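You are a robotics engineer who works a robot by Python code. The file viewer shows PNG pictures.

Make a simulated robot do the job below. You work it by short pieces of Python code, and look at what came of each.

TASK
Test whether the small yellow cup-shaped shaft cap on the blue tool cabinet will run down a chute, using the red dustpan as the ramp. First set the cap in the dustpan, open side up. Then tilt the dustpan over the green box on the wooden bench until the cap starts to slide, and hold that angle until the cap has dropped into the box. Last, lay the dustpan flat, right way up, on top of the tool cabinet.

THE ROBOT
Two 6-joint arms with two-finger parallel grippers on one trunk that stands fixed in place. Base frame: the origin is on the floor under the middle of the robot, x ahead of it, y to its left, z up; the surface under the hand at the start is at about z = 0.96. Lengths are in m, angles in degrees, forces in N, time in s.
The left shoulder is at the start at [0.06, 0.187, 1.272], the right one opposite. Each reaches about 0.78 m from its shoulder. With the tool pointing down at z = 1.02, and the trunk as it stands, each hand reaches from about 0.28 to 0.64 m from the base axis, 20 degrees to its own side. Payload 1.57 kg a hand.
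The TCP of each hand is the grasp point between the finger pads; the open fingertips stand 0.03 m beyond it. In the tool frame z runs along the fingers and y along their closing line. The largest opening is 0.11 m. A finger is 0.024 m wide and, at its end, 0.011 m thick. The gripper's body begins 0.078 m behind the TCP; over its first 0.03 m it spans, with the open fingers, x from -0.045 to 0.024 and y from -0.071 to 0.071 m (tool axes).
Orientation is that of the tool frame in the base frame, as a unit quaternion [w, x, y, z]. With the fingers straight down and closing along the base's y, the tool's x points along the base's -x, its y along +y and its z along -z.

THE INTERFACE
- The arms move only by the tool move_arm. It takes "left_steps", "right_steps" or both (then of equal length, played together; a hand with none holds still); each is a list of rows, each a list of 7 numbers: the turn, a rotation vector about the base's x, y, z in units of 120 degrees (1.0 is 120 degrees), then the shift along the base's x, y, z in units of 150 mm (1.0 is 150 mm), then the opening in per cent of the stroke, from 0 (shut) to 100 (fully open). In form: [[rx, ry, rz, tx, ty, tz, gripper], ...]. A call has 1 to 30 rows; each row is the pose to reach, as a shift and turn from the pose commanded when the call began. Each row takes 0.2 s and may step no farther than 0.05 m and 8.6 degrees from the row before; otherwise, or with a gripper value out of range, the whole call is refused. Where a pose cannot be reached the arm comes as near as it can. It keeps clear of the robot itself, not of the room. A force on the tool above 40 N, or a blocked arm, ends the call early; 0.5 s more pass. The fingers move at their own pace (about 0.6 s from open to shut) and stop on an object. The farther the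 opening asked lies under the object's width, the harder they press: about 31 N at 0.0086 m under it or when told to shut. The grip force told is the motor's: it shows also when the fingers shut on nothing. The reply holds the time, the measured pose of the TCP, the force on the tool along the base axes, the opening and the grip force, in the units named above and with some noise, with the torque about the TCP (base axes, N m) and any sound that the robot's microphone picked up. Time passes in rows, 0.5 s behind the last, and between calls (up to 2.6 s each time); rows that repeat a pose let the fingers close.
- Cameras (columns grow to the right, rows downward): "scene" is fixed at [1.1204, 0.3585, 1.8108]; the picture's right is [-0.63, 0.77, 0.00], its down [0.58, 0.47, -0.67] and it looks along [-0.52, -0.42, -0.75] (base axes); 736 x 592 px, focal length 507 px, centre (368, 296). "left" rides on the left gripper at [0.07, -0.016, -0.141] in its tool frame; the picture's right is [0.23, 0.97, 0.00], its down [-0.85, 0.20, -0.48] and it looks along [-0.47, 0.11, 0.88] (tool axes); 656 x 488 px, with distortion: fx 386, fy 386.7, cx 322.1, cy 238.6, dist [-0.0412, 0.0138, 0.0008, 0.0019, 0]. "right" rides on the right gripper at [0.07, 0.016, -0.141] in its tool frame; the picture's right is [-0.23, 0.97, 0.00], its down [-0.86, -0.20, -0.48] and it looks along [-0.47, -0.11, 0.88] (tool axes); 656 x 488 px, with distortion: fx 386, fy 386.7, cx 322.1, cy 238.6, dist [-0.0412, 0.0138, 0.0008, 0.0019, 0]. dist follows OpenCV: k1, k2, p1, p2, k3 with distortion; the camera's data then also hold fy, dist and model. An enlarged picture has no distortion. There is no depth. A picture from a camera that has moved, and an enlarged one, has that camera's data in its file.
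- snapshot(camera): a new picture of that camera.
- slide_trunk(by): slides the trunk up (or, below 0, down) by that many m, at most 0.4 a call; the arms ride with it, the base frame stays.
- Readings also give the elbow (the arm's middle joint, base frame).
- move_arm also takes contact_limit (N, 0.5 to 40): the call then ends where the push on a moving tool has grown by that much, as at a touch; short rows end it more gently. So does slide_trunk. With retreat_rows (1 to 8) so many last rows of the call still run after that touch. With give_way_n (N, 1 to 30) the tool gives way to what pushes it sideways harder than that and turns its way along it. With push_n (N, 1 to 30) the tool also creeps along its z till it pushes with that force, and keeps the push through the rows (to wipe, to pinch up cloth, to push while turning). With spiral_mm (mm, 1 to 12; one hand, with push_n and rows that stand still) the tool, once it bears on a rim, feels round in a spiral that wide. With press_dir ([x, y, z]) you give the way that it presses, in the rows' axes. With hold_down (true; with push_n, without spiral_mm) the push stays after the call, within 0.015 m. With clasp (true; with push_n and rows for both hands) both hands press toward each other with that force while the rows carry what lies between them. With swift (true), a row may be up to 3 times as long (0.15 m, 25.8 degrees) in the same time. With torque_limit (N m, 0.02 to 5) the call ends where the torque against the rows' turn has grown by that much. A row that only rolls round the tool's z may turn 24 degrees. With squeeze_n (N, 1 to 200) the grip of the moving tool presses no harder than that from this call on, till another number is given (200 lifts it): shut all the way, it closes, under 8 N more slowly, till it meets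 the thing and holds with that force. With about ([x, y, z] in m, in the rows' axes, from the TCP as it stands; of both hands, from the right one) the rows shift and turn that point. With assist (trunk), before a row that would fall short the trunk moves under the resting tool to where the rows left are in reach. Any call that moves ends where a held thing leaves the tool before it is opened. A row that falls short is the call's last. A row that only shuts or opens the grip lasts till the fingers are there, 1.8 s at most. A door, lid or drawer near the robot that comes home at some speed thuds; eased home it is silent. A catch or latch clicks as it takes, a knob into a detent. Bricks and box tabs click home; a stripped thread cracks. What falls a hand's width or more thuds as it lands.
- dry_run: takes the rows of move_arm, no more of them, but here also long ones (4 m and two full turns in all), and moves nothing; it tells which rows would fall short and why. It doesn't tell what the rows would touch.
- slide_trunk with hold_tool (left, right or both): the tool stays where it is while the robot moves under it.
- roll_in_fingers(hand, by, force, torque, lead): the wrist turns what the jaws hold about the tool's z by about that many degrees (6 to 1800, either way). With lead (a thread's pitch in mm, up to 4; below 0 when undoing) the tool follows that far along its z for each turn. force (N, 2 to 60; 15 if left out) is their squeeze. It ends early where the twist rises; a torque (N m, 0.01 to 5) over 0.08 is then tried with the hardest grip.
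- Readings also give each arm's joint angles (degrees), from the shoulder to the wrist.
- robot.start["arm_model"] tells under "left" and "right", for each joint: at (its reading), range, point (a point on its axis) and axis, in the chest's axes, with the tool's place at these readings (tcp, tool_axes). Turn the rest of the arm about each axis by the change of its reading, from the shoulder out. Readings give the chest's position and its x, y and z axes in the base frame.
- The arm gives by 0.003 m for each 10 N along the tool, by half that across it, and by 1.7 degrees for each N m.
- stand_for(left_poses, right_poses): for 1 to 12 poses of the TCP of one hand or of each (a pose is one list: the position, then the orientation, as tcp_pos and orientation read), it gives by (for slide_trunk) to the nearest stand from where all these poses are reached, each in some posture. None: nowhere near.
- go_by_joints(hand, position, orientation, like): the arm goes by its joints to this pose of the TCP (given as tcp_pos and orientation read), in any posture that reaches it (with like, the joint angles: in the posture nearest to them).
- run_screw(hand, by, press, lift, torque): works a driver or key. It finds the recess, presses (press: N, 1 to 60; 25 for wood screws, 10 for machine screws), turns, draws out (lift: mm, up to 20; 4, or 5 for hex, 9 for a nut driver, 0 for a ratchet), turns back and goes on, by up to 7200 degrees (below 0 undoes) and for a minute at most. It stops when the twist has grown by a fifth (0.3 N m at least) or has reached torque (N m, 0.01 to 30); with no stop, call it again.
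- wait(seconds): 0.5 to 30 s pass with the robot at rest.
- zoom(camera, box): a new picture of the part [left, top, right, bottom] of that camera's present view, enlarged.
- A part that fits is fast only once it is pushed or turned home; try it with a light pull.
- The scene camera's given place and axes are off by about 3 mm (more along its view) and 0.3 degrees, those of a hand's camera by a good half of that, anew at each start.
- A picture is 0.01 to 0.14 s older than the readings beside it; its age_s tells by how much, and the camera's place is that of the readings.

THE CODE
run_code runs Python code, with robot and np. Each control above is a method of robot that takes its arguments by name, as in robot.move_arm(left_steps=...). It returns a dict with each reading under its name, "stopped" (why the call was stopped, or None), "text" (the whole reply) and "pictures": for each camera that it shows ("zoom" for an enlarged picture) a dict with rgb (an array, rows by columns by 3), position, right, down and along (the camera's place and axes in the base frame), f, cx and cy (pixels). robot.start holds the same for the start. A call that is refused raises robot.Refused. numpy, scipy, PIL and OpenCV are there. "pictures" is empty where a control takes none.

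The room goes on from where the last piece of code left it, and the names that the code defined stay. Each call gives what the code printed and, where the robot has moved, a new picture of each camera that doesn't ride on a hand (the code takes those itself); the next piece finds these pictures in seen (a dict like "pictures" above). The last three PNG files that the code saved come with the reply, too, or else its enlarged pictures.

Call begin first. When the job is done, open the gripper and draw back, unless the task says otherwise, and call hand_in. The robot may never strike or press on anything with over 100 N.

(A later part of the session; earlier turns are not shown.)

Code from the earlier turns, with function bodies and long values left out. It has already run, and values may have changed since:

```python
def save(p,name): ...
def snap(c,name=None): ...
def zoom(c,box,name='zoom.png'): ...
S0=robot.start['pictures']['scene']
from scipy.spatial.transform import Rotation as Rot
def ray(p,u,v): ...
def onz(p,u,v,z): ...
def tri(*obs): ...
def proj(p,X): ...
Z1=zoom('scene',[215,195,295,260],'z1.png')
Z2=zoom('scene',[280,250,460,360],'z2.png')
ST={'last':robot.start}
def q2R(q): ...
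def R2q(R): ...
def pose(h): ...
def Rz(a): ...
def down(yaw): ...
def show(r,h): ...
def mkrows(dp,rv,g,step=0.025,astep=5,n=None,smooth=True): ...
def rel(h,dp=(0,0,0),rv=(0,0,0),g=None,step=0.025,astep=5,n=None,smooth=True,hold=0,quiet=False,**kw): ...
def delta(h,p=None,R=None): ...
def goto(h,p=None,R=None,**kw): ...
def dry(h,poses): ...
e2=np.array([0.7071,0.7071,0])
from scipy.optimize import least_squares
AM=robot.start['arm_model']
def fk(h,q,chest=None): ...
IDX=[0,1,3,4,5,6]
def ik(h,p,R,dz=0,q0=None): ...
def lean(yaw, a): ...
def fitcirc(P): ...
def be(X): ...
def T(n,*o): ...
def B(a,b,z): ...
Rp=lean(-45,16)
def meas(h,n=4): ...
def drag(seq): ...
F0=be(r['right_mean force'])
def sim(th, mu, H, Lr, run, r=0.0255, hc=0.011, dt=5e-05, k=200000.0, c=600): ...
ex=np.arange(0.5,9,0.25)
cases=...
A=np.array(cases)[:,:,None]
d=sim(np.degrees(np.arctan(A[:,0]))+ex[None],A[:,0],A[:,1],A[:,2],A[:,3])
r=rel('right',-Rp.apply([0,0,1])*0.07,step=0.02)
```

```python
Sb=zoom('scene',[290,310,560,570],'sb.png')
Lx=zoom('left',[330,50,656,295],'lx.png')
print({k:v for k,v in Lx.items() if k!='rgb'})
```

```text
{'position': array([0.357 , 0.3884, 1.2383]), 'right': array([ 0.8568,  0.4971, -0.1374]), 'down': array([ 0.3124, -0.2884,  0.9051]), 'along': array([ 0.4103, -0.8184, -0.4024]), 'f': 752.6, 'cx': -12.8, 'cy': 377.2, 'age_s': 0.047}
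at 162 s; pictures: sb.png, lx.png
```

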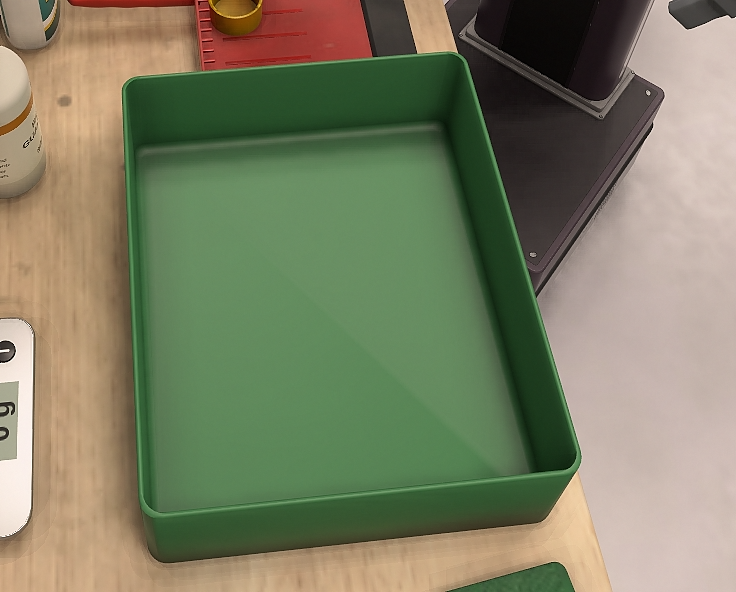

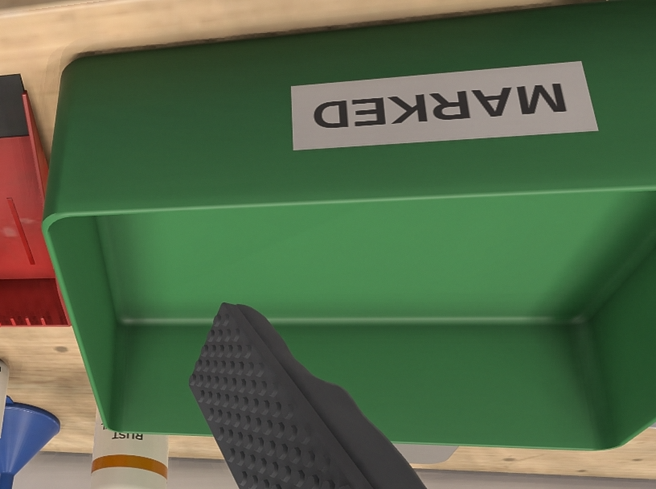

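```python
known=[(Z2,(314,229),B(0.4821,0.2034,0.9027)),(Z2,(337,430),B(0.4817,0.3545,0.9032)),(Z2,(454,220),B(0.3971,0.2041,0.9035)),(Z2,(266,144),B(0.5058,0.1720,0.9484)),(Z2,(621,175),B(0.2895,0.1745,0.8995)),(Z1,(328,277),np.array([0.5475,-0.4865,0.988]))]
def corr(p,x):
    Q=Rot.from_rotvec(x[:3]);q=dict(p)
    for k in ('right','down','along'): q[k]=Q.apply(p[k])
    q['position']=p['position']+x[3:];return q
def f(x): return np.r_[np.concatenate([(proj(corr(p,x),X)-uv)/p['f']*1.2/0.0015 for p,uv,X in known]),x[:3]/0.005,x[3:]/0.003]
s=least_squares(f,np.zeros(6));XS=s.x;print(XS,s.fun[:12])
SC=lambda p:corr(p,XS)
T('near front',(SC(Sb),461,55),(Lx,47,220))
T('near back',(SC(Sb),125,81),(Lx,110,430))
T('far back',(SC(Sb),145,512),(Lx,612,448))
for n,uv in dict(nf=(461,55),nb=(125,81),fb=(145,512),ff=(578,466)).items(): print(n,be(onz(SC(Sb),*uv,1.005)))
for n,uv in dict(c1=(164,247),c2=(348,236),c3=(333,105),c4=(195,108)).items(): print(n,be(onz(SC(S0),*uv,0.97)))
print('spray',be(onz(SC(S0),277,322,0.899)),'bottle',be(onz(SC(S0),267,383,0.899)))
print('handle top/bottom edges',[be(onz(SC(Z2),u,v,0.941)) for u,v in [(250,285),(250,327),(150,288),(150,329),(50,310)]])
for uv in [(291,298),(250,306),(150,308),(70,309)]:
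    o_,d_=ray(SC(Z2),*uv);t=(0.2944-o_@e2)/(d_@e2);print('axis',be(o_+t*d_))
```

```text
[-0.0024  0.0039  0.0001 -0.0012 -0.0013  0.0006] [-0.5921  0.2108 -0.1552 -0.0102 -0.0499 -0.3396  0.2482 -1.162   0.0976
  0.2978  0.4237  0.7524]
near front [0.5145 0.1155 1.0088] bench [0.2821 0.4454 1.0088] [0.0007, 0.0007]
near back [ 0.7213 -0.0934  1.0081] bench [0.576  0.444  1.0081] [0.0005, 0.0005]
far back [0.9703 0.1573 1.0086] bench [0.5749 0.7973 1.0086] [0.0005, 0.0005]
nf [0.2809 0.4435 1.005 ]
nb [0.5761 0.4423 1.005 ]
fb [0.5752 0.7958 1.005 ]
ff [0.2823 0.7957 1.005 ]
c1 [0.9424 0.0801 0.97  ]
c2 [0.492  0.0845 0.97  ]
c3 [ 0.4932 -0.5852  0.97  ]
c4 [ 0.9541 -0.6105  0.97  ]
spray [0.6736 0.2861 0.899 ] bottle [0.6913 0.4497 0.899 ]
handle top/bottom edges [array([0.5228, 0.2774, 0.941 ]), array([0.5248, 0.308 , 0.941 ]), array([0.5785, 0.274 , 0.941 ]), array([0.5794, 0.3039, 0.941 ]), array([0.6339, 0.2847, 0.941 ])]
axis [0.5011 0.2944 0.947 ]
axis [0.5239 0.2944 0.9428]
axis [0.5786 0.2944 0.9475]
axis [0.6219 0.2944 0.9517]
at 162 s; pictures: none, as the robot has not moved
```

```python
def Ry(a): return Rot.from_euler('y',a,degrees=True)
def Rx(a): return Rot.from_euler('x',a,degrees=True)
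BASE=Rot.from_matrix(np.array([[1,0,0],[0,-1,0],[0,0,-1.]]))
def grasp(al,bt,back=0.008):
    Rt=Ry(5)*Rx(-bt)*Ry(al)*BASE
    return -back*Rt.apply([0,0,1]),Rt      # tool in pan frame (origin on the handle's axis)
EG=0.538
G0=B(EG,0.2944,0.9438); RP0=Rz(135)
LIP=np.array([EG-0.29,0,0.899-0.9438])
def toolpose(G,RP,gr): return G+RP.apply(gr[0]),RP*gr[1]
def bylip(L,yaw,tilt):
    RP=Rz(yaw)*Ry(tilt); return L-RP.apply(LIP),RP
q_now=ST['last']['right_joint angles']
for al,bt in ((0,0),(-5,20),(-10,25),(-15,25),(-15,30),(-20,30)):
    gr=grasp(al,bt);print('al,bt',al,bt)
    q,e=ik('right',*toolpose(G0,RP0,gr),q0=q_now);print('  pick',q,e)
    for yaw,L in ((45,B(0.425,0.56,1.025)),(45,B(0.425,0.59,1.025)),(35,B(0.425,0.59,1.025))):
        print('  ',yaw,be(L)[:2],[ik('right',*toolpose(*bylip(L,yaw,t),gr),q0=[-20,50,0,60,0,70,-30]) for t in (0,24)])
```

```text
al,bt 0 0
  pick [-3.4 76.9  0.  46.5 -4.6 53.5 51. ] 0.0
   45 [0.425 0.56 ] [(array([ -23.7,   44.9,    0. ,   89.6,  -27.2,   42.3, -172. ]), 69.1), (array([ -27.9,   57. ,    0. ,   44.6,  -20. ,   89.5, -172. ]), 110.2)]
   45 [0.425 0.59 ] [(array([ -25.1,   49.1,    0. ,   80.6,  -25.3,   46.5, -172. ]), 72.0), (array([ -28.5,   59.7,    0. ,   38.5,  -19.2,   89.3, -172. ]), 117.5)]
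   35 [0.425 0.59 ] [(array([ -26.5,   52.4,    0. ,   70. ,  -13.3,   58.9, -172. ]), 47.2), (array([ -26.2,   66.4,    0. ,   21.2,   -7.4,  102.5, -172. ]), 92.4)]
al,bt -5 20
  pick [ 5.7 68.8  0.  69.2 29.5 32.9 13.9] 0.0
   45 [0.425 0.56 ] [(array([ -24.8,   43.5,    0. ,   93.1,  -36.8,   38.8, -172. ]), 16.0), (array([-28.3,  71.4,   0. ,  14.3, -27.7, 104.2, 151.4]), 18.9)]
   45 [0.425 0.59 ] [(array([ -26.6,   47.7,    0. ,   84.9,  -35.6,   42.4, -172. ]), 20.4), (array([-29.4,  71.4,   0. ,  14.3, -27.7, 100.1, 152.4]), 35.8)]
   35 [0.425 0.59 ] [(array([ -29.8,   50.7,    0. ,   75.4,  -24.9,   54.2, -172. ]), 1.0), (array([ -35.2,   59.5,    0. ,   41.7,  -28.2,   88.9, -172. ]), 71.6)]
al,bt -10 25
  pick [ 9.1 71.4  0.  65.4 38.4 39.4  3.2] 0.0
   45 [0.425 0.56 ] [(array([ -23.9,   41.5,    0. ,   97.2,  -40.2,   33.2, -171.9]), 0.0), (array([-29.1,  71.3,   0. ,  14.3, -29.3, 102.3, 151. ]), 1.9)]
   45 [0.425 0.59 ] [(array([ -25.9,   45.6,    0. ,   89.3,  -38.9,   36.7, -172. ]), 4.3), (array([-30.2,  71.5,   0. ,  14.3, -29.4,  98.3, 152. ]), 18.7)]
   35 [0.425 0.59 ] [(array([ -31.9,   47.4,    0. ,   84.7,  -34.6,   46.1, -162.5]), 0.0), (array([ -36.6,   56.8,    0. ,   48.3,  -32.4,   83.6, -172. ]), 59.0)]
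al,bt -15 25
  pick [10.4 76.   0.  55.1 35.3 49.5  6.6] 0.0
   45 [0.425 0.56 ] [(array([ -22.4,   39. ,    0. ,  103.3,  -46.4,   25. , -166.5]), 0.0), (array([-28.2,  57.9,   0. ,  40.8, -26.6,  86.4, 156.5]), 0.0)]
   45 [0.425 0.59 ] [(array([ -24. ,   43.1,    0. ,   94.5,  -40.4,   29.1, -172. ]), 0.0), (array([-29.3,  70.7,   0. ,  14.3, -27. ,  96.9, 151.3]), 8.1)]
   35 [0.425 0.59 ] [(array([ -31.4,   44.1,    0. ,   92.3,  -40.2,   37.7, -156.9]), 0.0), (array([ -36.3,   53.9,    0. ,   53.2,  -32.3,   78.7, -172. ]), 51.5)]
al,bt -15 30
  pick [12.3 75.4  0.  59.4 43.5 47.5 -3.4] 0.0
   45 [0.425 0.56 ] [(array([-25. ,  39.3,   0. , 105.7, 118.7, -26.4,  28.8]), 0.0), (array([-30.1,  54.3,   0. ,  49.8, -31.2,  80.7, 160.1]), 0.0)]
   45 [0.425 0.59 ] [(array([-26.4,  43.3,   0. ,  97. , 126.5, -29.7,  21.2]), 0.0), (array([-31. ,  71.6,   0. ,  14.3, -31. ,  96.4, 151.4]), 1.6)]
   35 [0.425 0.59 ] [(array([ -34. ,   45.1,    0. ,   93. ,  -48.2,   39.9, -149. ]), 0.0), (array([ -37.8,   53.9,    0. ,   55.2,  -36.4,   78. , -172. ]), 46.7)]
al,bt -20 30
  pick [13.3 81.3  0.  46.4 39.6 58.2  1.8] 0.0
   45 [0.425 0.56 ] [(array([-23.3,  37.4,   0. , 111.2, 102.7, -20.1,  43.5]), 0.0), (array([-29.1,  48.3,   0. ,  60.6, -30.2,  71.4, 161.3]), 0.0)]
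   45 [0.425 0.59 ] [(array([-25. ,  41.1,   0. , 102.9, 114.4, -22.5,  32.3]), 0.0), (array([-30. ,  57.8,   0. ,  41.6, -29. ,  80. , 157.3]), 0.0)]
   35 [0.425 0.59 ] [(array([ -33.5,   42.5,    0. ,   99.9,  -57.9,   33. , -139.6]), 0.0), (array([ -37.2,   50.7,    0. ,   60.7,  -36.4,   72.5, -172. ]), 39.9)]
at 162 s; pictures: none, as the robot has not moved
```

```python
def grasp(al,bt,flip=0,back=0.008):
    Rt=Ry(5)*Rx(-bt)*Ry(al)*BASE*Rz(180*flip)
    return -back*Rt.apply([0,0,1]),Rt
import copy
AM_true=copy.deepcopy(AM)
def ikfree(p,R,q0,dz=0):
    AM['right']['range'][6]=[-400,400]
    try: return ik('right',p,R,dz,q0)
    finally: AM['right']['range'][6]=[-172,172]
for al,bt in ((0,0),(-5,10),(-5,20),(-10,15),(-10,20),(-15,20),(-15,25)):
    gr=grasp(al,bt)
    q,e=ikfree(*toolpose(G0,RP0,gr),q_now);print('al,bt',al,bt,'pick',q[IDX],e)
    for yaw in (30,45,55):
        best=None
        for l2 in np.arange(0.64,0.45,-0.01):
            q1,e1_=ikfree(*toolpose(*bylip(B(0.42,l2,1.025),yaw,22),gr),[-25,55,0,45,-25,85,155],0.03)
            if e1_<0.3 and q1[3]>30: best=l2;break
        q2,e2_=ikfree(*toolpose(*bylip(B(0.42,l2,1.025),yaw,0),gr),q1,0.03)
        print('    yaw',yaw,'lip e2',round(l2,2),'tilted',q1[IDX],'level',q2[IDX])
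```

```text
al,bt 0 0 pick [-3.4 76.9 46.5 -4.6 53.5 51. ] 0.0
    yaw 30 lip e2 0.48 tilted [-20.1  63.   38.7  -4.6 104.9 170. ] level [-17.   41.4  99.6  -1.5  44.  168.1]
    yaw 45 lip e2 0.47 tilted [-16.9  62.8  39.2 -12.5 102.  151.9] level [ -8.7  43.8  94.4  -4.   46.  146.6]
    yaw 55 lip e2 0.46 tilted [-14.8  63.3  38.2 -17.2  99.4 140.1] level [ -4.   46.9  87.7  -5.1  48.7 132.4]
al,bt -5 10 pick [ 1.8 72.8 56.5 10.5 44.5 35.2] 0.0
    yaw 30 lip e2 0.51 tilted [-25.8  63.4  36.7 -11.7 100.9 172.9] level [-24.4  41.5 100.1 -16.   38.4 186.1]
    yaw 45 lip e2 0.51 tilted [-22.1  61.6  40.3 -17.6  94.4 155.5] level [-15.1  42.8  97.3 -14.7  35.7 160.9]
    yaw 55 lip e2 0.51 tilted [-19.7  63.4  36.7 -20.7  92.2 143.3] level [ -9.7  46.   90.5 -11.5  37.  142.7]
al,bt -5 20 pick [ 5.7 68.8 69.2 29.5 32.9 13.9] 0.0
    yaw 30 lip e2 0.52 tilted [-30.7  65.3  34.9 -20.  101.  174.8] level [-30.9  44.1  98.1 -30.4  42.1 202.7]
    yaw 45 lip e2 0.54 tilted [-27.4  66.5  32.4 -25.5  95.1 157.6] level [-22.2  45.4  95.  -32.2  35.7 181.2]
    yaw 55 lip e2 0.54 tilted [-24.5  63.9  37.8 -28.   86.9 147.6] level [-16.   46.9  91.8 -29.7  31.7 163.4]
al,bt -10 15 pick [ 5.3 74.5 54.1 20.1 47.7 24.6] 0.0
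    yaw 30 lip e2 0.53 tilted [-28.6  61.   40.8 -15.1  94.3 174.7] level [-28.1  41.6 101.6 -26.7  33.9 198.1]
    yaw 45 lip e2 0.54 tilted [-24.5  61.1  40.6 -19.5  88.8 156.9] level [-18.2  43.2  98.3 -22.5  29.  170.1]
    yaw 55 lip e2 0.54 tilted [-21.5  61.8  39.3 -21.5  84.9 144.7] level [-11.9  45.8  92.4 -15.   28.6 147.3]
al,bt -10 20 pick [ 7.2 72.5 60.5 28.5 42.6 14.7] 0.0
    yaw 30 lip e2 0.54 tilted [-31.1  64.5  34.9 -19.4  96.9 175.1] level [-31.5  43.8  98.8 -33.9  37.3 206.1]
    yaw 45 lip e2 0.56 tilted [-27.3  66.3  31.2 -23.6  91.8 157. ] level [-22.   45.4  95.4 -32.7  30.3 181.5]
    yaw 55 lip e2 0.56 tilted [-24.1  64.5  34.9 -25.2  84.6 145.9] level [-15.4  47.2  91.4 -26.2  26.9 159.7]
al,bt -15 20 pick [ 8.6 77.6 49.2 27.7 53.4 16.2] 0.0
    yaw 30 lip e2 0.56 tilted [-31.5  63.5  35.7 -18.9  92.3 175.4] level [-32.   43.9  99.6 -38.7  32.4 210.8]
    yaw 45 lip e2 0.58 tilted [-27.1  66.   30.5 -21.7  88.  156.4] level [-21.7  45.6  95.7 -33.5  24.8 182.1]
    yaw 55 lip e2 0.58 tilted [-23.5  65.4  31.8 -22.3  82.3 144.2] level [-14.7  47.8  90.8 -21.1  22.1 154.4]
al,bt -15 25 pick [10.4 76.  55.1 35.3 49.5  6.6] 0.0
    yaw 30 lip e2 0.56 tilted [-33.7  62.3  39.8 -23.3  90.  177. ] level [-34.8  45.1  99.4 -46.4  35.5 218.9]
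    yaw 45 lip e2 0.59 tilted [-29.3  66.2  31.7 -26.   85.8 157.9] level [-24.7  46.9  95.3 -46.5  26.1 195.5]
    yaw 55 lip e2 0.59 tilted [-25.5  63.4  37.6 -26.6  77.  147. ] level [-17.3  48.3  92.2 -38.4  19.9 172. ]
at 162 s; pictures: none, as the robot has not moved
```

```python
EG=0.536;G0=B(EG,0.2944,0.9436);LIP=np.array([EG-0.29,0,0.899-0.9436])
gr=grasp(-12,20)
Pgr,Rgr=toolpose(G0,RP0,gr);zg=Rgr.apply([0,0,1]);print(be(Pgr),be(zg))
Ppre=Pgr-0.065*zg
p,R=pose('right')
dry('right',[(p+[0,0,0.02],R),(Ppre+[0,0,0.02],Rgr),(Ppre,Rgr),(Pgr,Rgr)])
r=rel('right',[0,0,0.02],g=45)
r=goto('right',Ppre+[0,0,0.01],Rgr,step=0.015,astep=4)
R11=snap('right','r11.png');L3=snap('left','l3.png')
Se=zoom('scene',[220,160,440,350],'se.png')
```

```text
[0.537  0.2917 0.9511] [-0.127   0.3345 -0.9338]
every row is in reach
t 163.2 stopped: None | right [ 0.5215 -0.104   1.0348] [ 0.131  0.378  0.915 -0.054] F [-0.2, 0.0, -0.3] T [0.03, 0.02, 0.01] w 0.0639 g 0.6 J [-17.6, 49.3, 0.0, 88.6, -24.4, 36.9, 81.6]
t 167.0 stopped: None | right [ 0.5754 -0.1955  1.0212] [0.005 0.353 0.917 0.185] F [0.6, -0.2, 0.1] T [0.0, -0.02, 0.04] w 0.0497 g 0.1 J [10.6, 62.0, 0.0, 65.8, 27.2, 50.6, 14.4]
at 167 s; pictures: scene, r11.png, l3.png, se.png
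```

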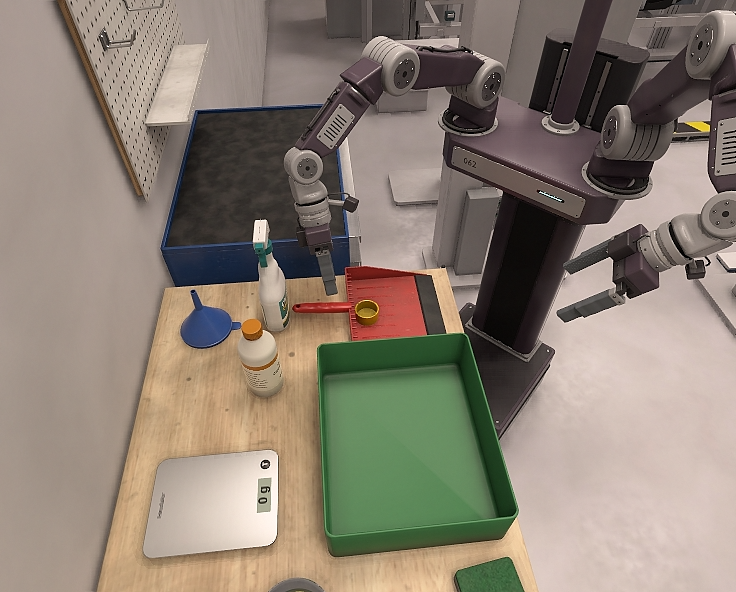

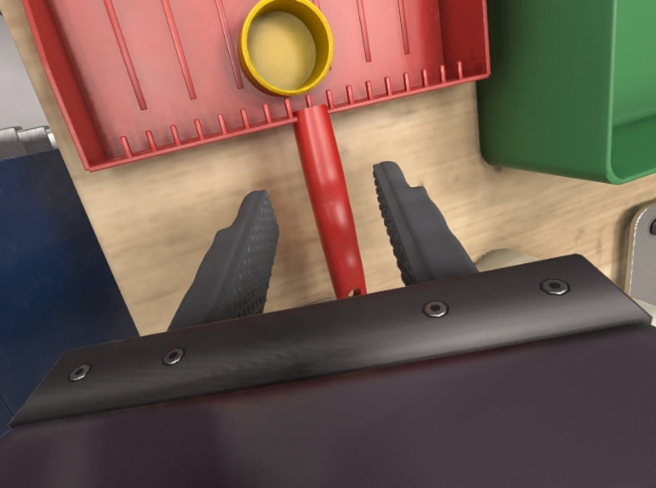

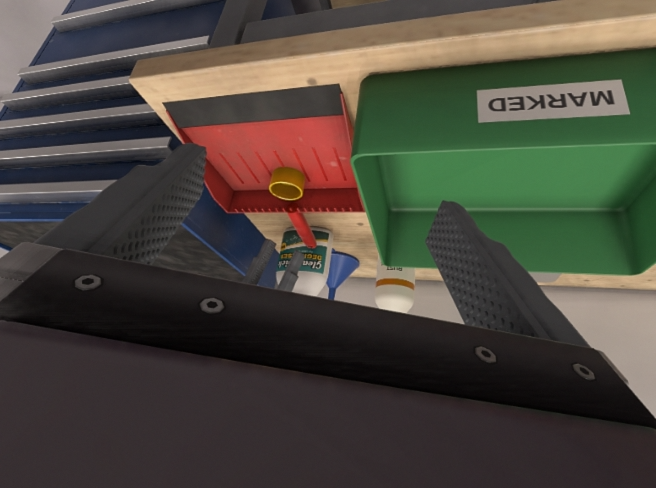

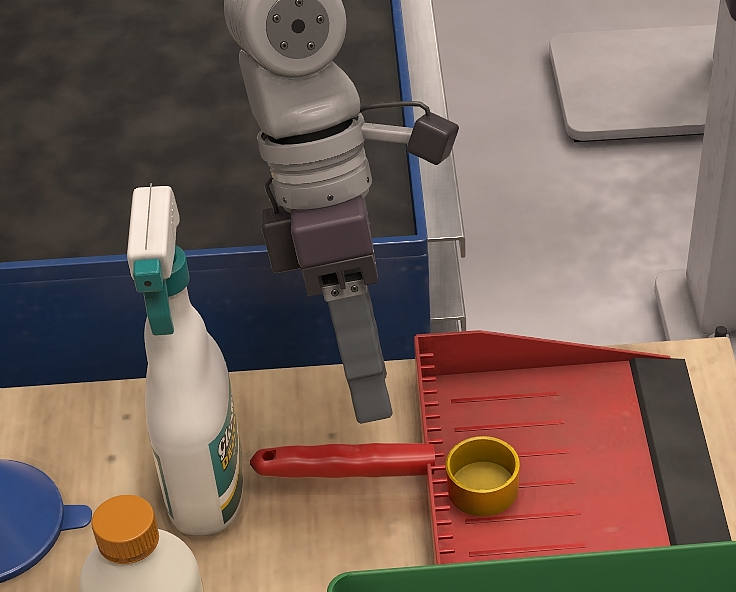

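```python
print([proj(R11,B(a,0.2944,0.9436+(a-0.536)*0.0875)) for a in (0.505,0.536,0.58,0.615)])
print(be(onz(R11,308,175,0.946)),be(onz(R11,344,170,0.946)))
r=goto('right',Ppre+0.015*zg,Rgr,step=0.015,quiet=True)
r=goto('right',Pgr,Rgr,step=0.01,contact_limit=4)
R12=snap('right','r12.png')
print(proj(R12,G0))
Se=zoom('scene',[220,190,440,360],'se.png')
```

```text
[array([306.5236, 114.662 ]), array([318.5968, 167.1341]), array([334.4593, 236.0327]), array([346.0544, 286.3713])]
[0.5385 0.2863 0.946 ] [0.5412 0.3091 0.946 ]
t 170.7 stopped: None | right [ 0.5871 -0.1751  0.9507] [0.01  0.354 0.917 0.182] F [-0.7, 0.5, 0.7] T [-0.01, 0.04, 0.03] w 0.0497 g 0.0 J [7.7, 73.7, 0.0, 57.9, 28.5, 45.8, 14.9]
[326.1826 214.2925]
at 171 s; pictures: scene, r12.png, se.png
```

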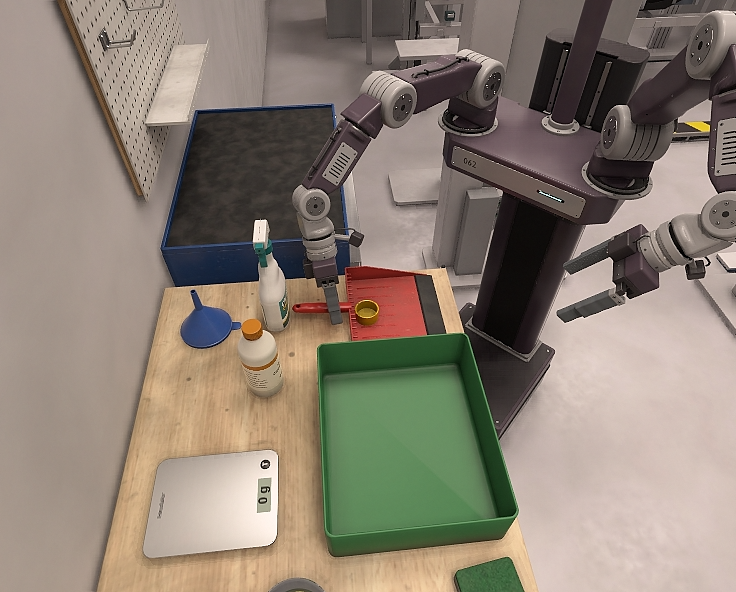

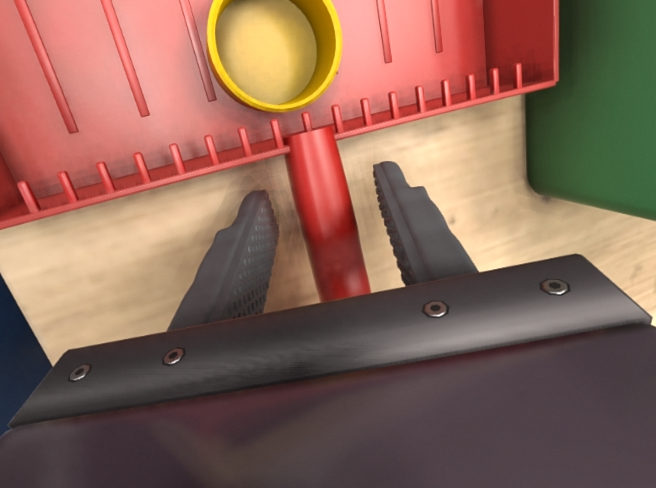

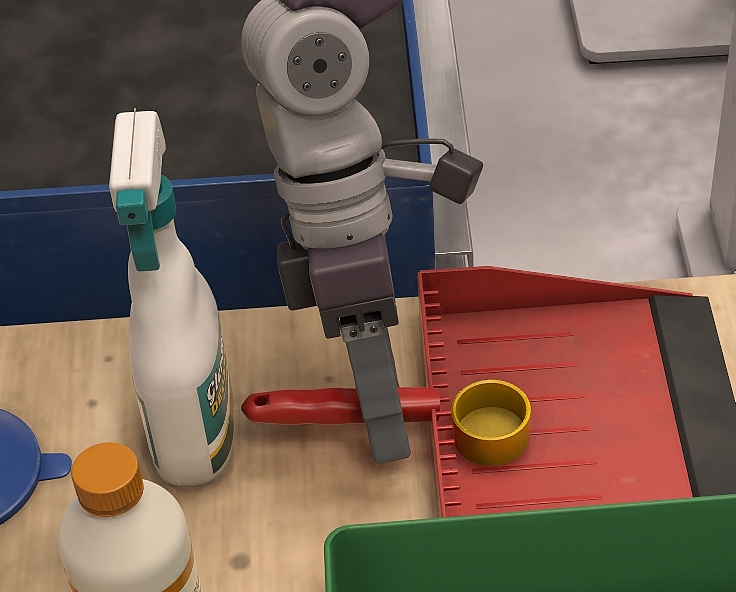

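```python
r=robot.wait(seconds=1.5);ST['last']=r;Fb=np.array(r['right_mean force']);print(Fb,r['right_wrist_torque'])
r=rel('right',g=0,n=1,hold=4,squeeze_n=10)
r=rel('right',g=0,n=1,hold=4,squeeze_n=200)
R13=snap('right','r13.png')
Se=zoom('scene',[220,190,440,360],'se.png')
PG=pose('right')
```

```text
[-0.02 -0.17 -0.04] [-0.01, -0.01, -0.02]
t 175.0 stopped: None | right [ 0.5866 -0.175   0.9508] [0.01  0.354 0.917 0.183] F [-0.3, -0.6, -0.3] T [-0.11, 0.12, 0.01] w 0.0282 g 10.0 J [7.8, 73.6, 0.0, 58.2, 28.8, 45.7, 14.6]
t 176.1 stopped: None | right [ 0.5866 -0.175   0.9508] [0.007 0.354 0.918 0.179] F [0.2, 0.0, 1.3] T [-0.36, 0.24, -0.06] w 0.0274 g 29.4 J [7.6, 73.8, 0.0, 57.4, 27.9, 46.4, 15.6]
at 176 s; pictures: scene, r13.png, se.png
```

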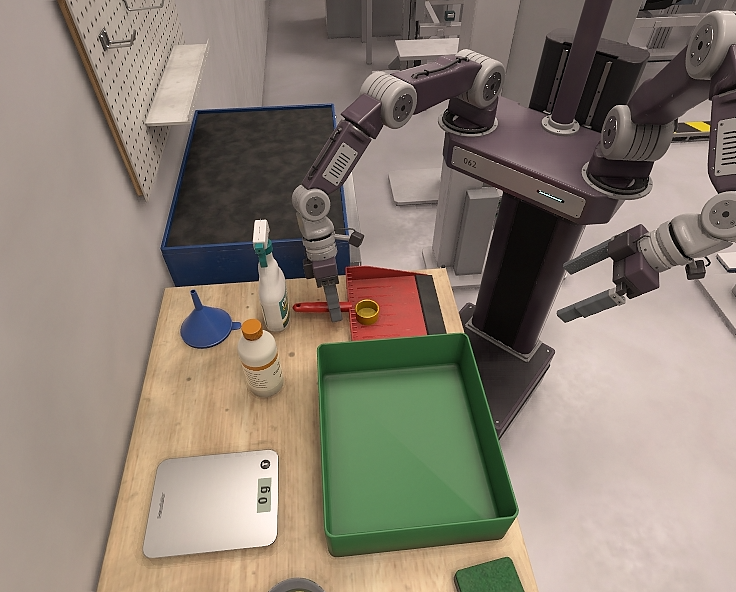

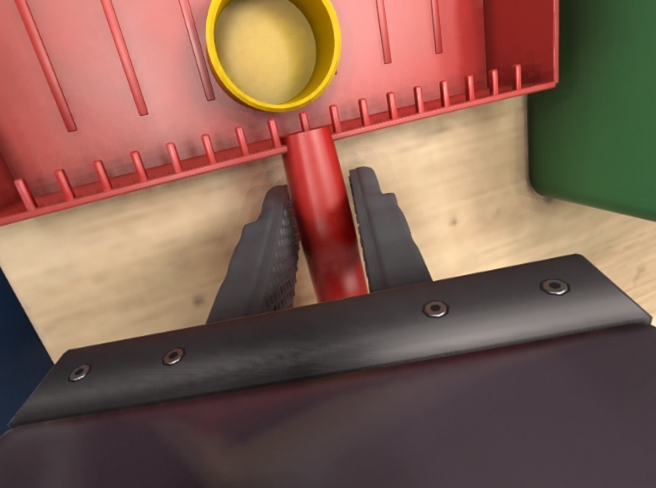

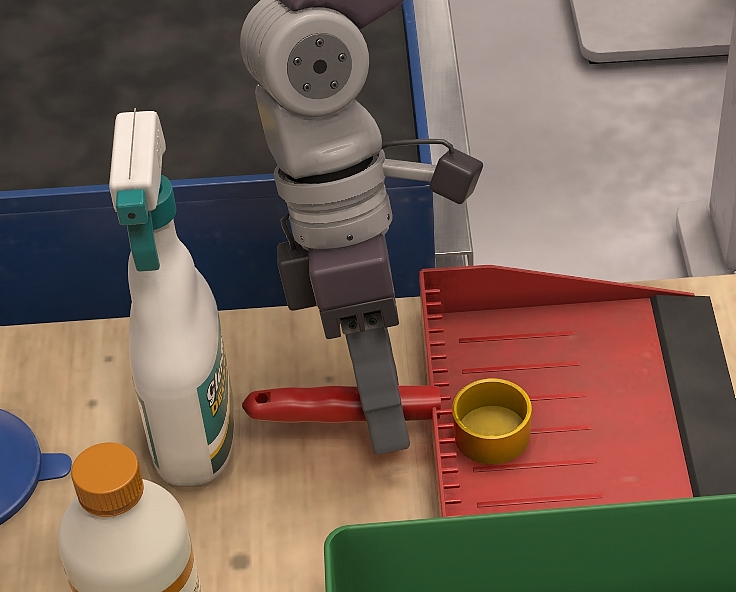

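```python
r=rel('right',g=0,n=1,hold=2,squeeze_n=6)
r=rel('right',g=45,n=1,hold=2)
r=goto('right',Ppre,Rgr,step=0.015)
qn=r['right_joint angles']
for al in (0,-3,-5): print(al,ik('right',*toolpose(G0,RP0,grasp(al,0)),q0=qn))
for sh in ((-0.06,-0.01),(-0.08,-0.015)):
  for al in (-20,-25,-30):
    gr_=grasp(al,0)
    q,e=ikfree(*toolpose(G0+B(*sh,0),RP0,gr_),qn);print(sh,'al',al,'pick',q[IDX],e)
    for yaw in (35,45):
        for l2 in np.arange(0.64,0.45,-0.01):
            q1,e1_=ikfree(*toolpose(*bylip(B(0.42,l2,1.025),yaw,22),gr_),[-25,55,0,45,-25,85,155])
            if e1_<0.3 and q1[3]>30: break
        q2,e2_=ikfree(*toolpose(*bylip(B(0.42,l2,1.025),yaw,0),gr_),q1)
        print('    yaw',yaw,'lip e2',round(l2,2),'tilted',q1[IDX],'level',q2[IDX])
```

```text
t 176.8 stopped: None | right [ 0.5871 -0.1749  0.9507] [0.008 0.354 0.918 0.18 ] F [-1.2, 0.0, 0.0] T [-0.07, 0.13, 0.0] w 0.0277 g 7.7 J [7.6, 74.0, 0.0, 57.1, 28.0, 46.4, 15.5]
t 178.0 stopped: None | right [ 0.5871 -0.175   0.9509] [0.008 0.354 0.917 0.183] F [-0.2, -0.2, 0.5] T [0.02, 0.01, 0.01] w 0.05 g 0.0 J [7.8, 73.8, 0.0, 57.7, 28.7, 46.0, 14.6]
t 179.7 stopped: None | right [ 0.5761 -0.1939  1.0109] [0.014 0.353 0.918 0.181] F [-0.4, -0.1, -0.5] T [-0.01, 0.01, 0.01] w 0.05 g 0.0 J [10.1, 62.6, 0.0, 67.0, 27.6, 47.9, 13.8]
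0 (array([-3.6, 76.5,  0. , 47.4, -4.6, 52.9, 51.2]), 0.0)
-3 (array([-2.5, 79.6,  0. , 40.3, -1.6, 58.8, 48.3]), 0.0)
-5 (array([-1.8, 82.4,  0. , 34. ,  0.1, 63.6, 46.7]), 0.0)
(-0.06, -0.01) al -20 pick [-0.6 82.1 36.8 11.3 72.1 41.1] 0.0
    yaw 35 lip e2 0.56 tilted [-20.6  61.1  30.4  -1.7  95.4 165.5] level [-15.9  37.7 100.5  10.6  28.  152.1]
    yaw 45 lip e2 0.54 tilted [-16.3  57.4  37.9  -3.3  90.9 151.4] level [ -7.4  39.1  97.7  17.2  32.5 128.7]
(-0.06, -0.01) al -25 pick [ 1.  93.  14.3 13.8 86.7 41.6] 3.1
    yaw 35 lip e2 0.58 tilted [-20.9  59.3  33.6  -0.4  89.  165.9] level [-16.3  38.2 101.4  17.   22.2 146.5]
    yaw 45 lip e2 0.56 tilted [-16.2  56.6  39.   -0.9  86.1 151.3] level [ -7.3  39.8  98.1  26.1  28.5 120.8]
(-0.06, -0.01) al -30 pick [ 2.5 93.5 14.3 16.8 87.9 40.1] 12.3
    yaw 35 lip e2 0.6 tilted [-21.2  57.6  37.    0.8  82.4 166.1] level [-16.7  39.1 102.1  27.6  16.7 136.8]
    yaw 45 lip e2 0.59 tilted [-16.7  60.6  30.9   1.5  85.8 151.6] level [ -8.2  42.1  95.8  35.5  26.  113.2]
(-0.08, -0.015) al -20 pick [-1.8 75.7 51.1 12.2 64.1 40.5] 0.0
    yaw 35 lip e2 0.56 tilted [-20.6  61.1  30.4  -1.7  95.4 165.5] level [-15.9  37.7 100.5  10.6  28.  152.1]
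    yaw 45 lip e2 0.54 tilted [-16.3  57.4  37.9  -3.3  90.9 151.4] level [ -7.4  39.1  97.7  17.2  32.5 128.7]
(-0.08, -0.015) al -25 pick [-0.2 81.9 38.7 14.7 74.3 39.3] 0.0
    yaw 35 lip e2 0.58 tilted [-20.9  59.3  33.6  -0.4  89.  165.9] level [-16.3  38.2 101.4  17.   22.2 146.5]
    yaw 45 lip e2 0.56 tilted [-16.2  56.6  39.   -0.9  86.1 151.3] level [ -7.3  39.8  98.1  26.1  28.5 120.8]
(-0.08, -0.015) al -30 pick [ 1.4 93.9 14.3 17.  89.9 40.9] 2.0
    yaw 35 lip e2 0.6 tilted [-21.2  57.6  37.    0.8  82.4 166.1] level [-16.7  39.1 102.1  27.6  16.7 136.8]
    yaw 45 lip e2 0.59 tilted [-16.7  60.6  30.9   1.5  85.8 151.6] level [ -8.2  42.1  95.8  35.5  26.  113.2]
at 180 s; pictures: scene
```

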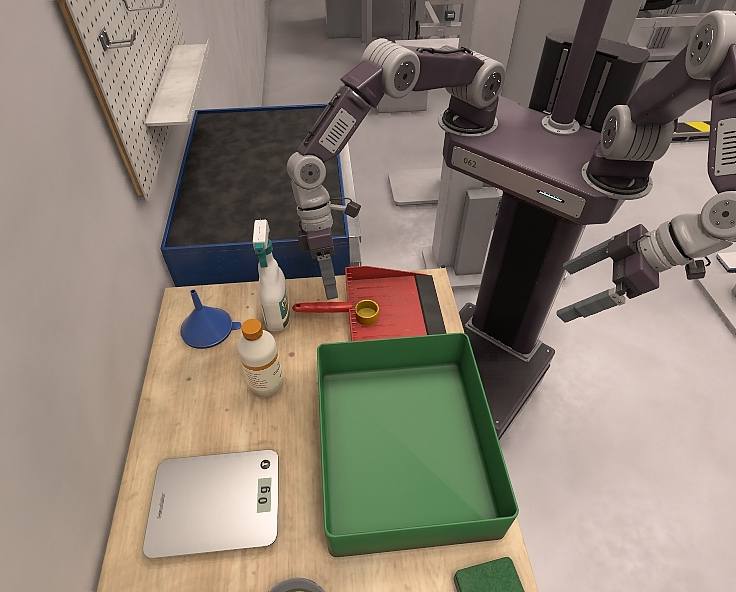

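```python
gr1=grasp(0,0);P1,Rg1=toolpose(G0,RP0,gr1);z1=Rg1.apply([0,0,1])
dry('right',[(P1-0.06*z1,Rg1),(P1,Rg1)])
r=goto('right',P1-0.06*z1,Rg1,step=0.015,astep=4)
R14=snap('right','r14.png');print(proj(R14,G0))
r=goto('right',P1,Rg1,step=0.012,contact_limit=4)
R15=snap('right','r15.png');print(proj(R15,G0))
```

```text
every row is in reach
t 182.4 stopped: None | right [ 0.5832 -0.167   1.0118] [ 0.041  0.384  0.922 -0.017] F [-0.4, -0.3, -0.1] T [0.03, 0.01, 0.03] w 0.05 g 0.0 J [-4.0, 66.3, 0.0, 54.9, -4.6, 55.4, 51.7]
[322.8096 170.3874]
t 185.6 stopped: None | right [ 0.586 -0.17   0.95 ] [ 0.04   0.38   0.924 -0.017] F [0.1, -0.8, -0.4] T [-0.01, 0.01, 0.01] w 0.05 g 0.1 J [-3.5, 75.6, 0.0, 49.3, -4.8, 51.8, 51.1]
[324.915  215.2769]
at 186 s; pictures: scene, r14.png, r15.png
```

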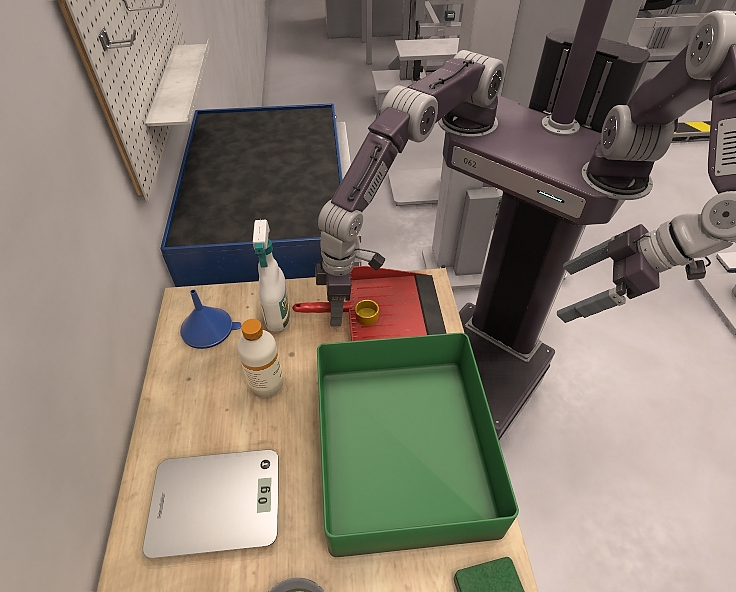

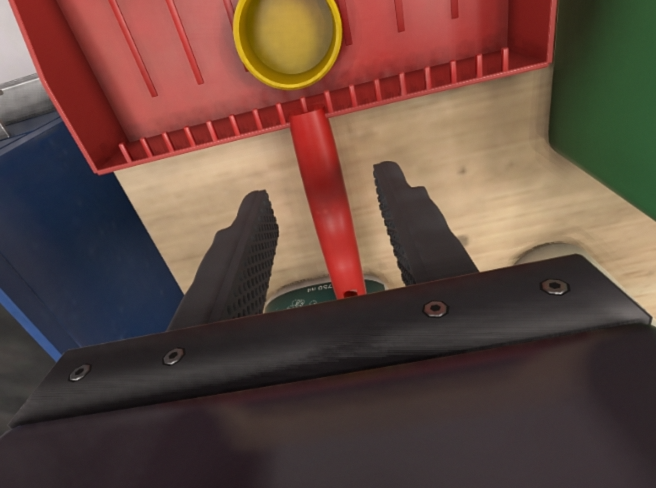

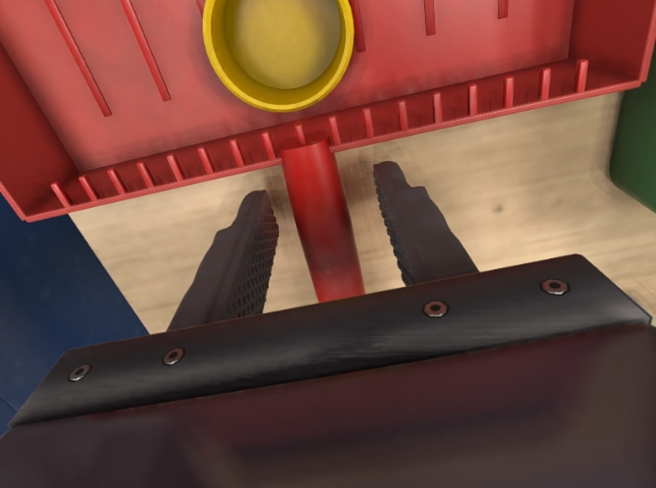

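```python
r=robot.wait(seconds=1.5);ST['last']=r;Fb=np.array(r['right_mean force']);print(Fb,r['right_wrist_torque'])
r=rel('right',g=0,n=1,hold=4,squeeze_n=10)
r=rel('right',g=0,n=1,hold=4,squeeze_n=200)
R16=snap('right','r16.png')
r=rel('right',B(-0.004,-0.003,0.012),n=5)
r=robot.wait(seconds=2);ST['last']=r;print(np.array(r['right_mean force'])-Fb,be(r['right_wrist_torque']))
R17=snap('right','r17.png')
Se=zoom('scene',[260,220,480,380],'se.png')
```

```text
[ 0.03 -0.01  0.02] [0.02, 0.02, 0.0]
t 190.2 stopped: None | right [ 0.5878 -0.1691  0.9516] [ 0.039  0.381  0.924 -0.018] F [0.1, 0.1, -0.3] T [0.06, 0.0, -0.05] w 0.0219 g 9.2 J [-3.6, 76.0, 0.0, 48.3, -4.7, 52.4, 51.2]
t 191.3 stopped: None | right [ 0.5858 -0.1709  0.9509] [ 0.039  0.381  0.924 -0.018] F [0.1, 0.0, 0.0] T [-0.12, -0.07, 0.01] w 0.0218 g 30.7 J [-3.5, 76.0, 0.0, 48.4, -4.7, 52.4, 51.2]
t 192.7 stopped: None | right [ 0.5824 -0.1713  0.9625] [ 0.039  0.381  0.924 -0.017] F [-0.6, -0.9, -2.4] T [-0.17, -0.22, -0.02] w 0.0218 g 30.6 J [-3.6, 72.8, 0.0, 52.7, -4.7, 51.3, 51.2]
[-0.07  0.13 -2.57] [-0.0283 -0.2828  0.03  ]
at 195 s; pictures: scene, r16.png, r17.png, se.png
```

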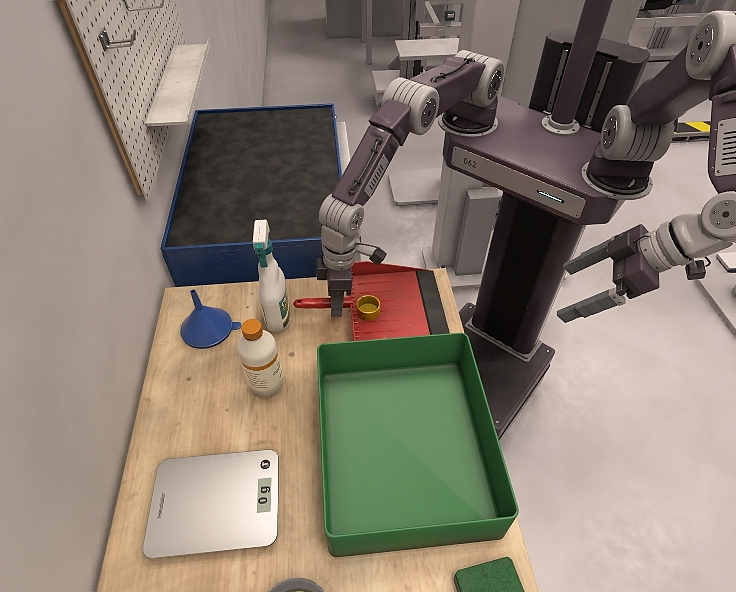

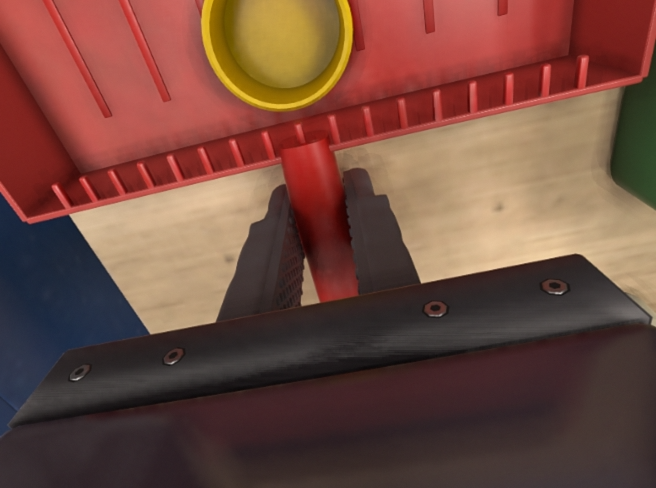

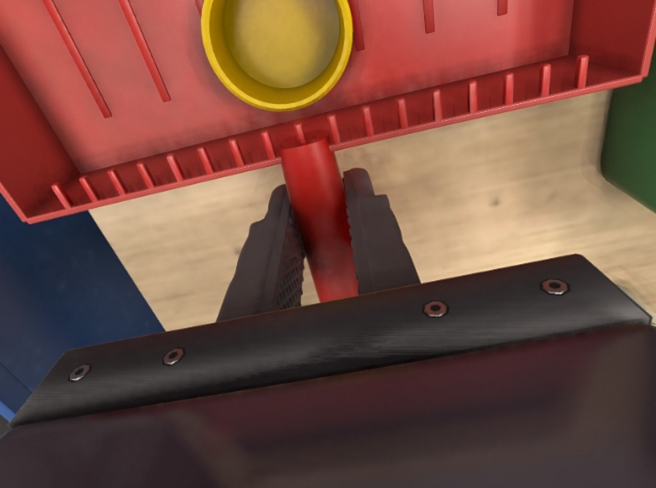

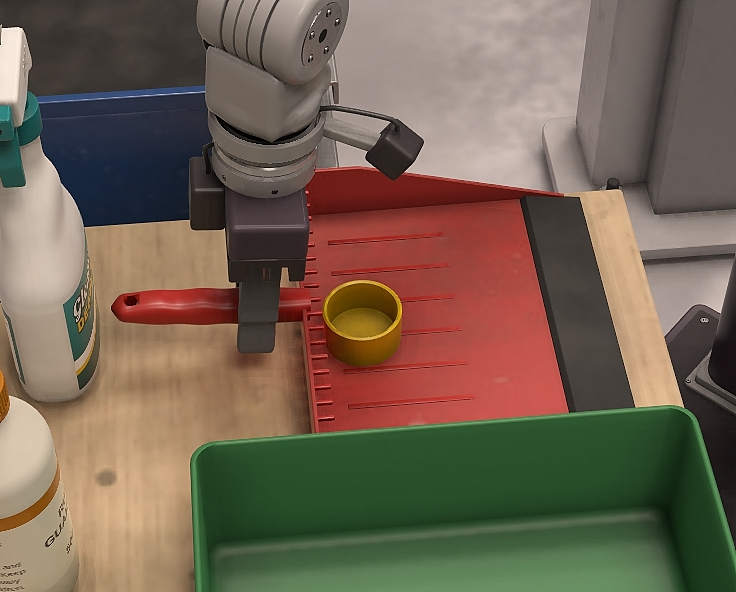

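```python
SH=B(-0.08,-0.014,0)
r=goto('right',P1+SH+[0,0,0.008],Rg1,step=0.01)
r=rel('right',[0,0,-0.013],n=18,smooth=False,contact_limit=3.5)
r=robot.wait(seconds=1);ST['last']=r;print(np.array(r['right_mean force'])-Fb,be(r['right_wrist_torque']),be(r['right_tcp_pos']))
R18=snap('right','r18.png')
Se=zoom('scene',[290,220,510,380],'se.png')
```

```text
t 197.4 stopped: None | right [ 0.5203 -0.121   0.9596] [ 0.039  0.381  0.924 -0.017] F [0.4, -0.1, -1.8] T [-0.23, -0.2, -0.01] w 0.0218 g 30.6 J [-10.2, 61.7, 0.0, 79.3, -6.9, 36.3, 60.4]
t 201.3 stopped: stopped in row 17 (right hand): the force on the tool changed by as much as was asked; the commanded pose now lies on the row's line, as far along as the tool got | right [ 0.5204 -0.1232  0.9512] [ 0.039  0.381  0.924 -0.017] F [-0.6, 0.2, -2.3] T [-0.22, -0.16, 0.03] w 0.0218 g 30.5 J [-10.1, 63.1, 0.0, 78.8, -6.9, 35.5, 60.5]
[ 0.19 -0.19 -2.77] [ 0.0212 -0.2899  0.03  ] [0.4552 0.2811 0.9514]
at 202 s; pictures: scene, r18.png, se.png
```

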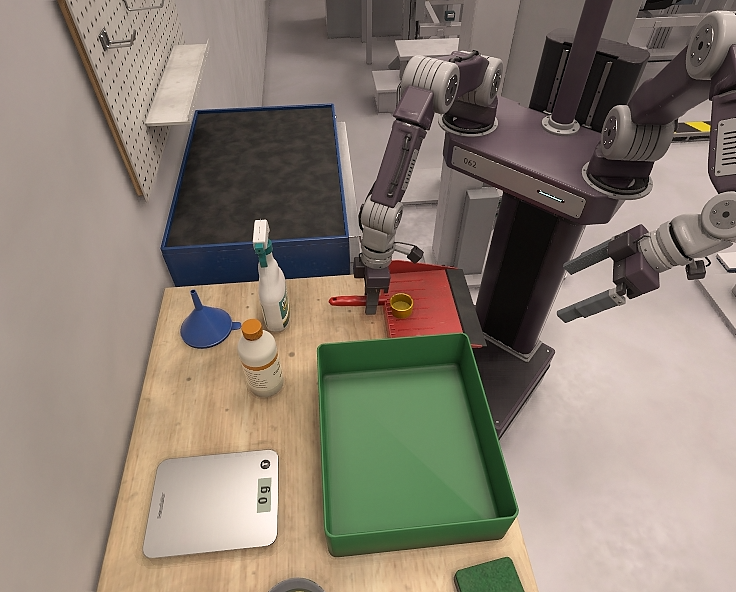

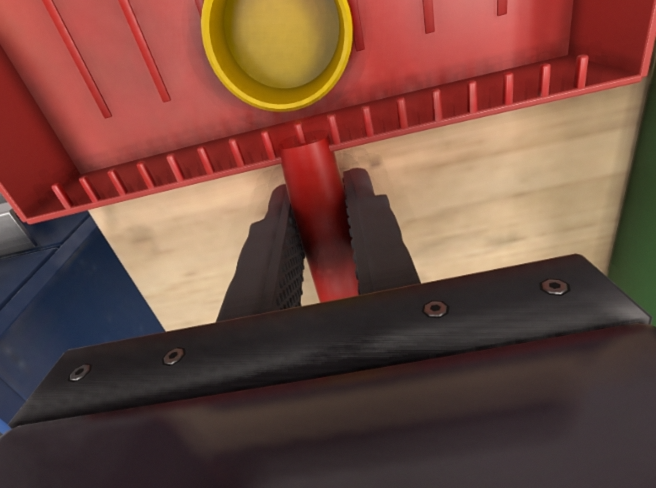

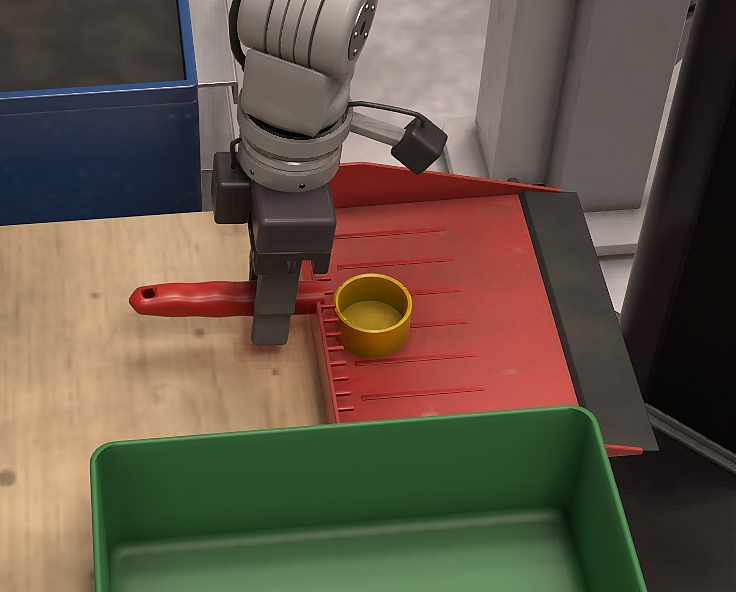

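```python
r=rel('right',[0,0,-0.0008],n=2,hold=2);print(r['right_mean force'])
r=rel('right',g=0,n=1,hold=2,squeeze_n=6,quiet=True)
r=rel('right',g=45,n=1,hold=2)
p,R=pose('right')
G2=B(0.4575,0.2812,0.9436)
gr2=grasp(-24,0,back=0.007);P2,Rg2=toolpose(G2,RP0,gr2)
print(ik('right',P2,Rg2,q0=r['right_joint angles']))
dry('right',[(P2,Rg2)])
R19=snap('right','r19.png');print(proj(R19,G2))
r=goto('right',P2,Rg2,astep=3,contact_limit=4)
R20=snap('right','r20.png');print(proj(R20,G2))
Se=zoom('scene',[270,190,510,380],'se.png')
```

```text
t 203.2 stopped: None | right [ 0.5213 -0.1231  0.9514] [ 0.038  0.38   0.924 -0.016] F [-1.4, 0.1, -1.7] T [-0.12, -0.24, 0.01] w 0.0218 g 30.5 J [-10.0, 63.2, 0.0, 78.8, -6.8, 35.4, 60.4]
[-0.27, -0.12, -1.46]
t 205.4 stopped: None | right [ 0.5206 -0.121   0.9493] [ 0.04   0.381  0.924 -0.018] F [0.3, 0.3, 0.2] T [-0.01, 0.02, 0.0] w 0.0499 g 0.0 J [-10.2, 63.3, 0.0, 78.7, -7.1, 35.4, 60.7]
(array([-0.5, 81.5,  0. , 39.6, 14.1, 73. , 39.7]), 0.0)
every row is in reach
[323.0044 227.5244]
t 208.4 stopped: None | right [ 0.5249 -0.1277  0.9493] [-0.154  0.378  0.91   0.064] F [-0.3, 0.8, -1.0] T [-0.03, 0.0, 0.02] w 0.0499 g 0.1 J [-0.3, 80.6, 0.0, 41.3, 14.3, 72.1, 39.3]
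[325.673 210.67 ]
at 208 s; pictures: scene, r19.png, r20.png, se.png
```

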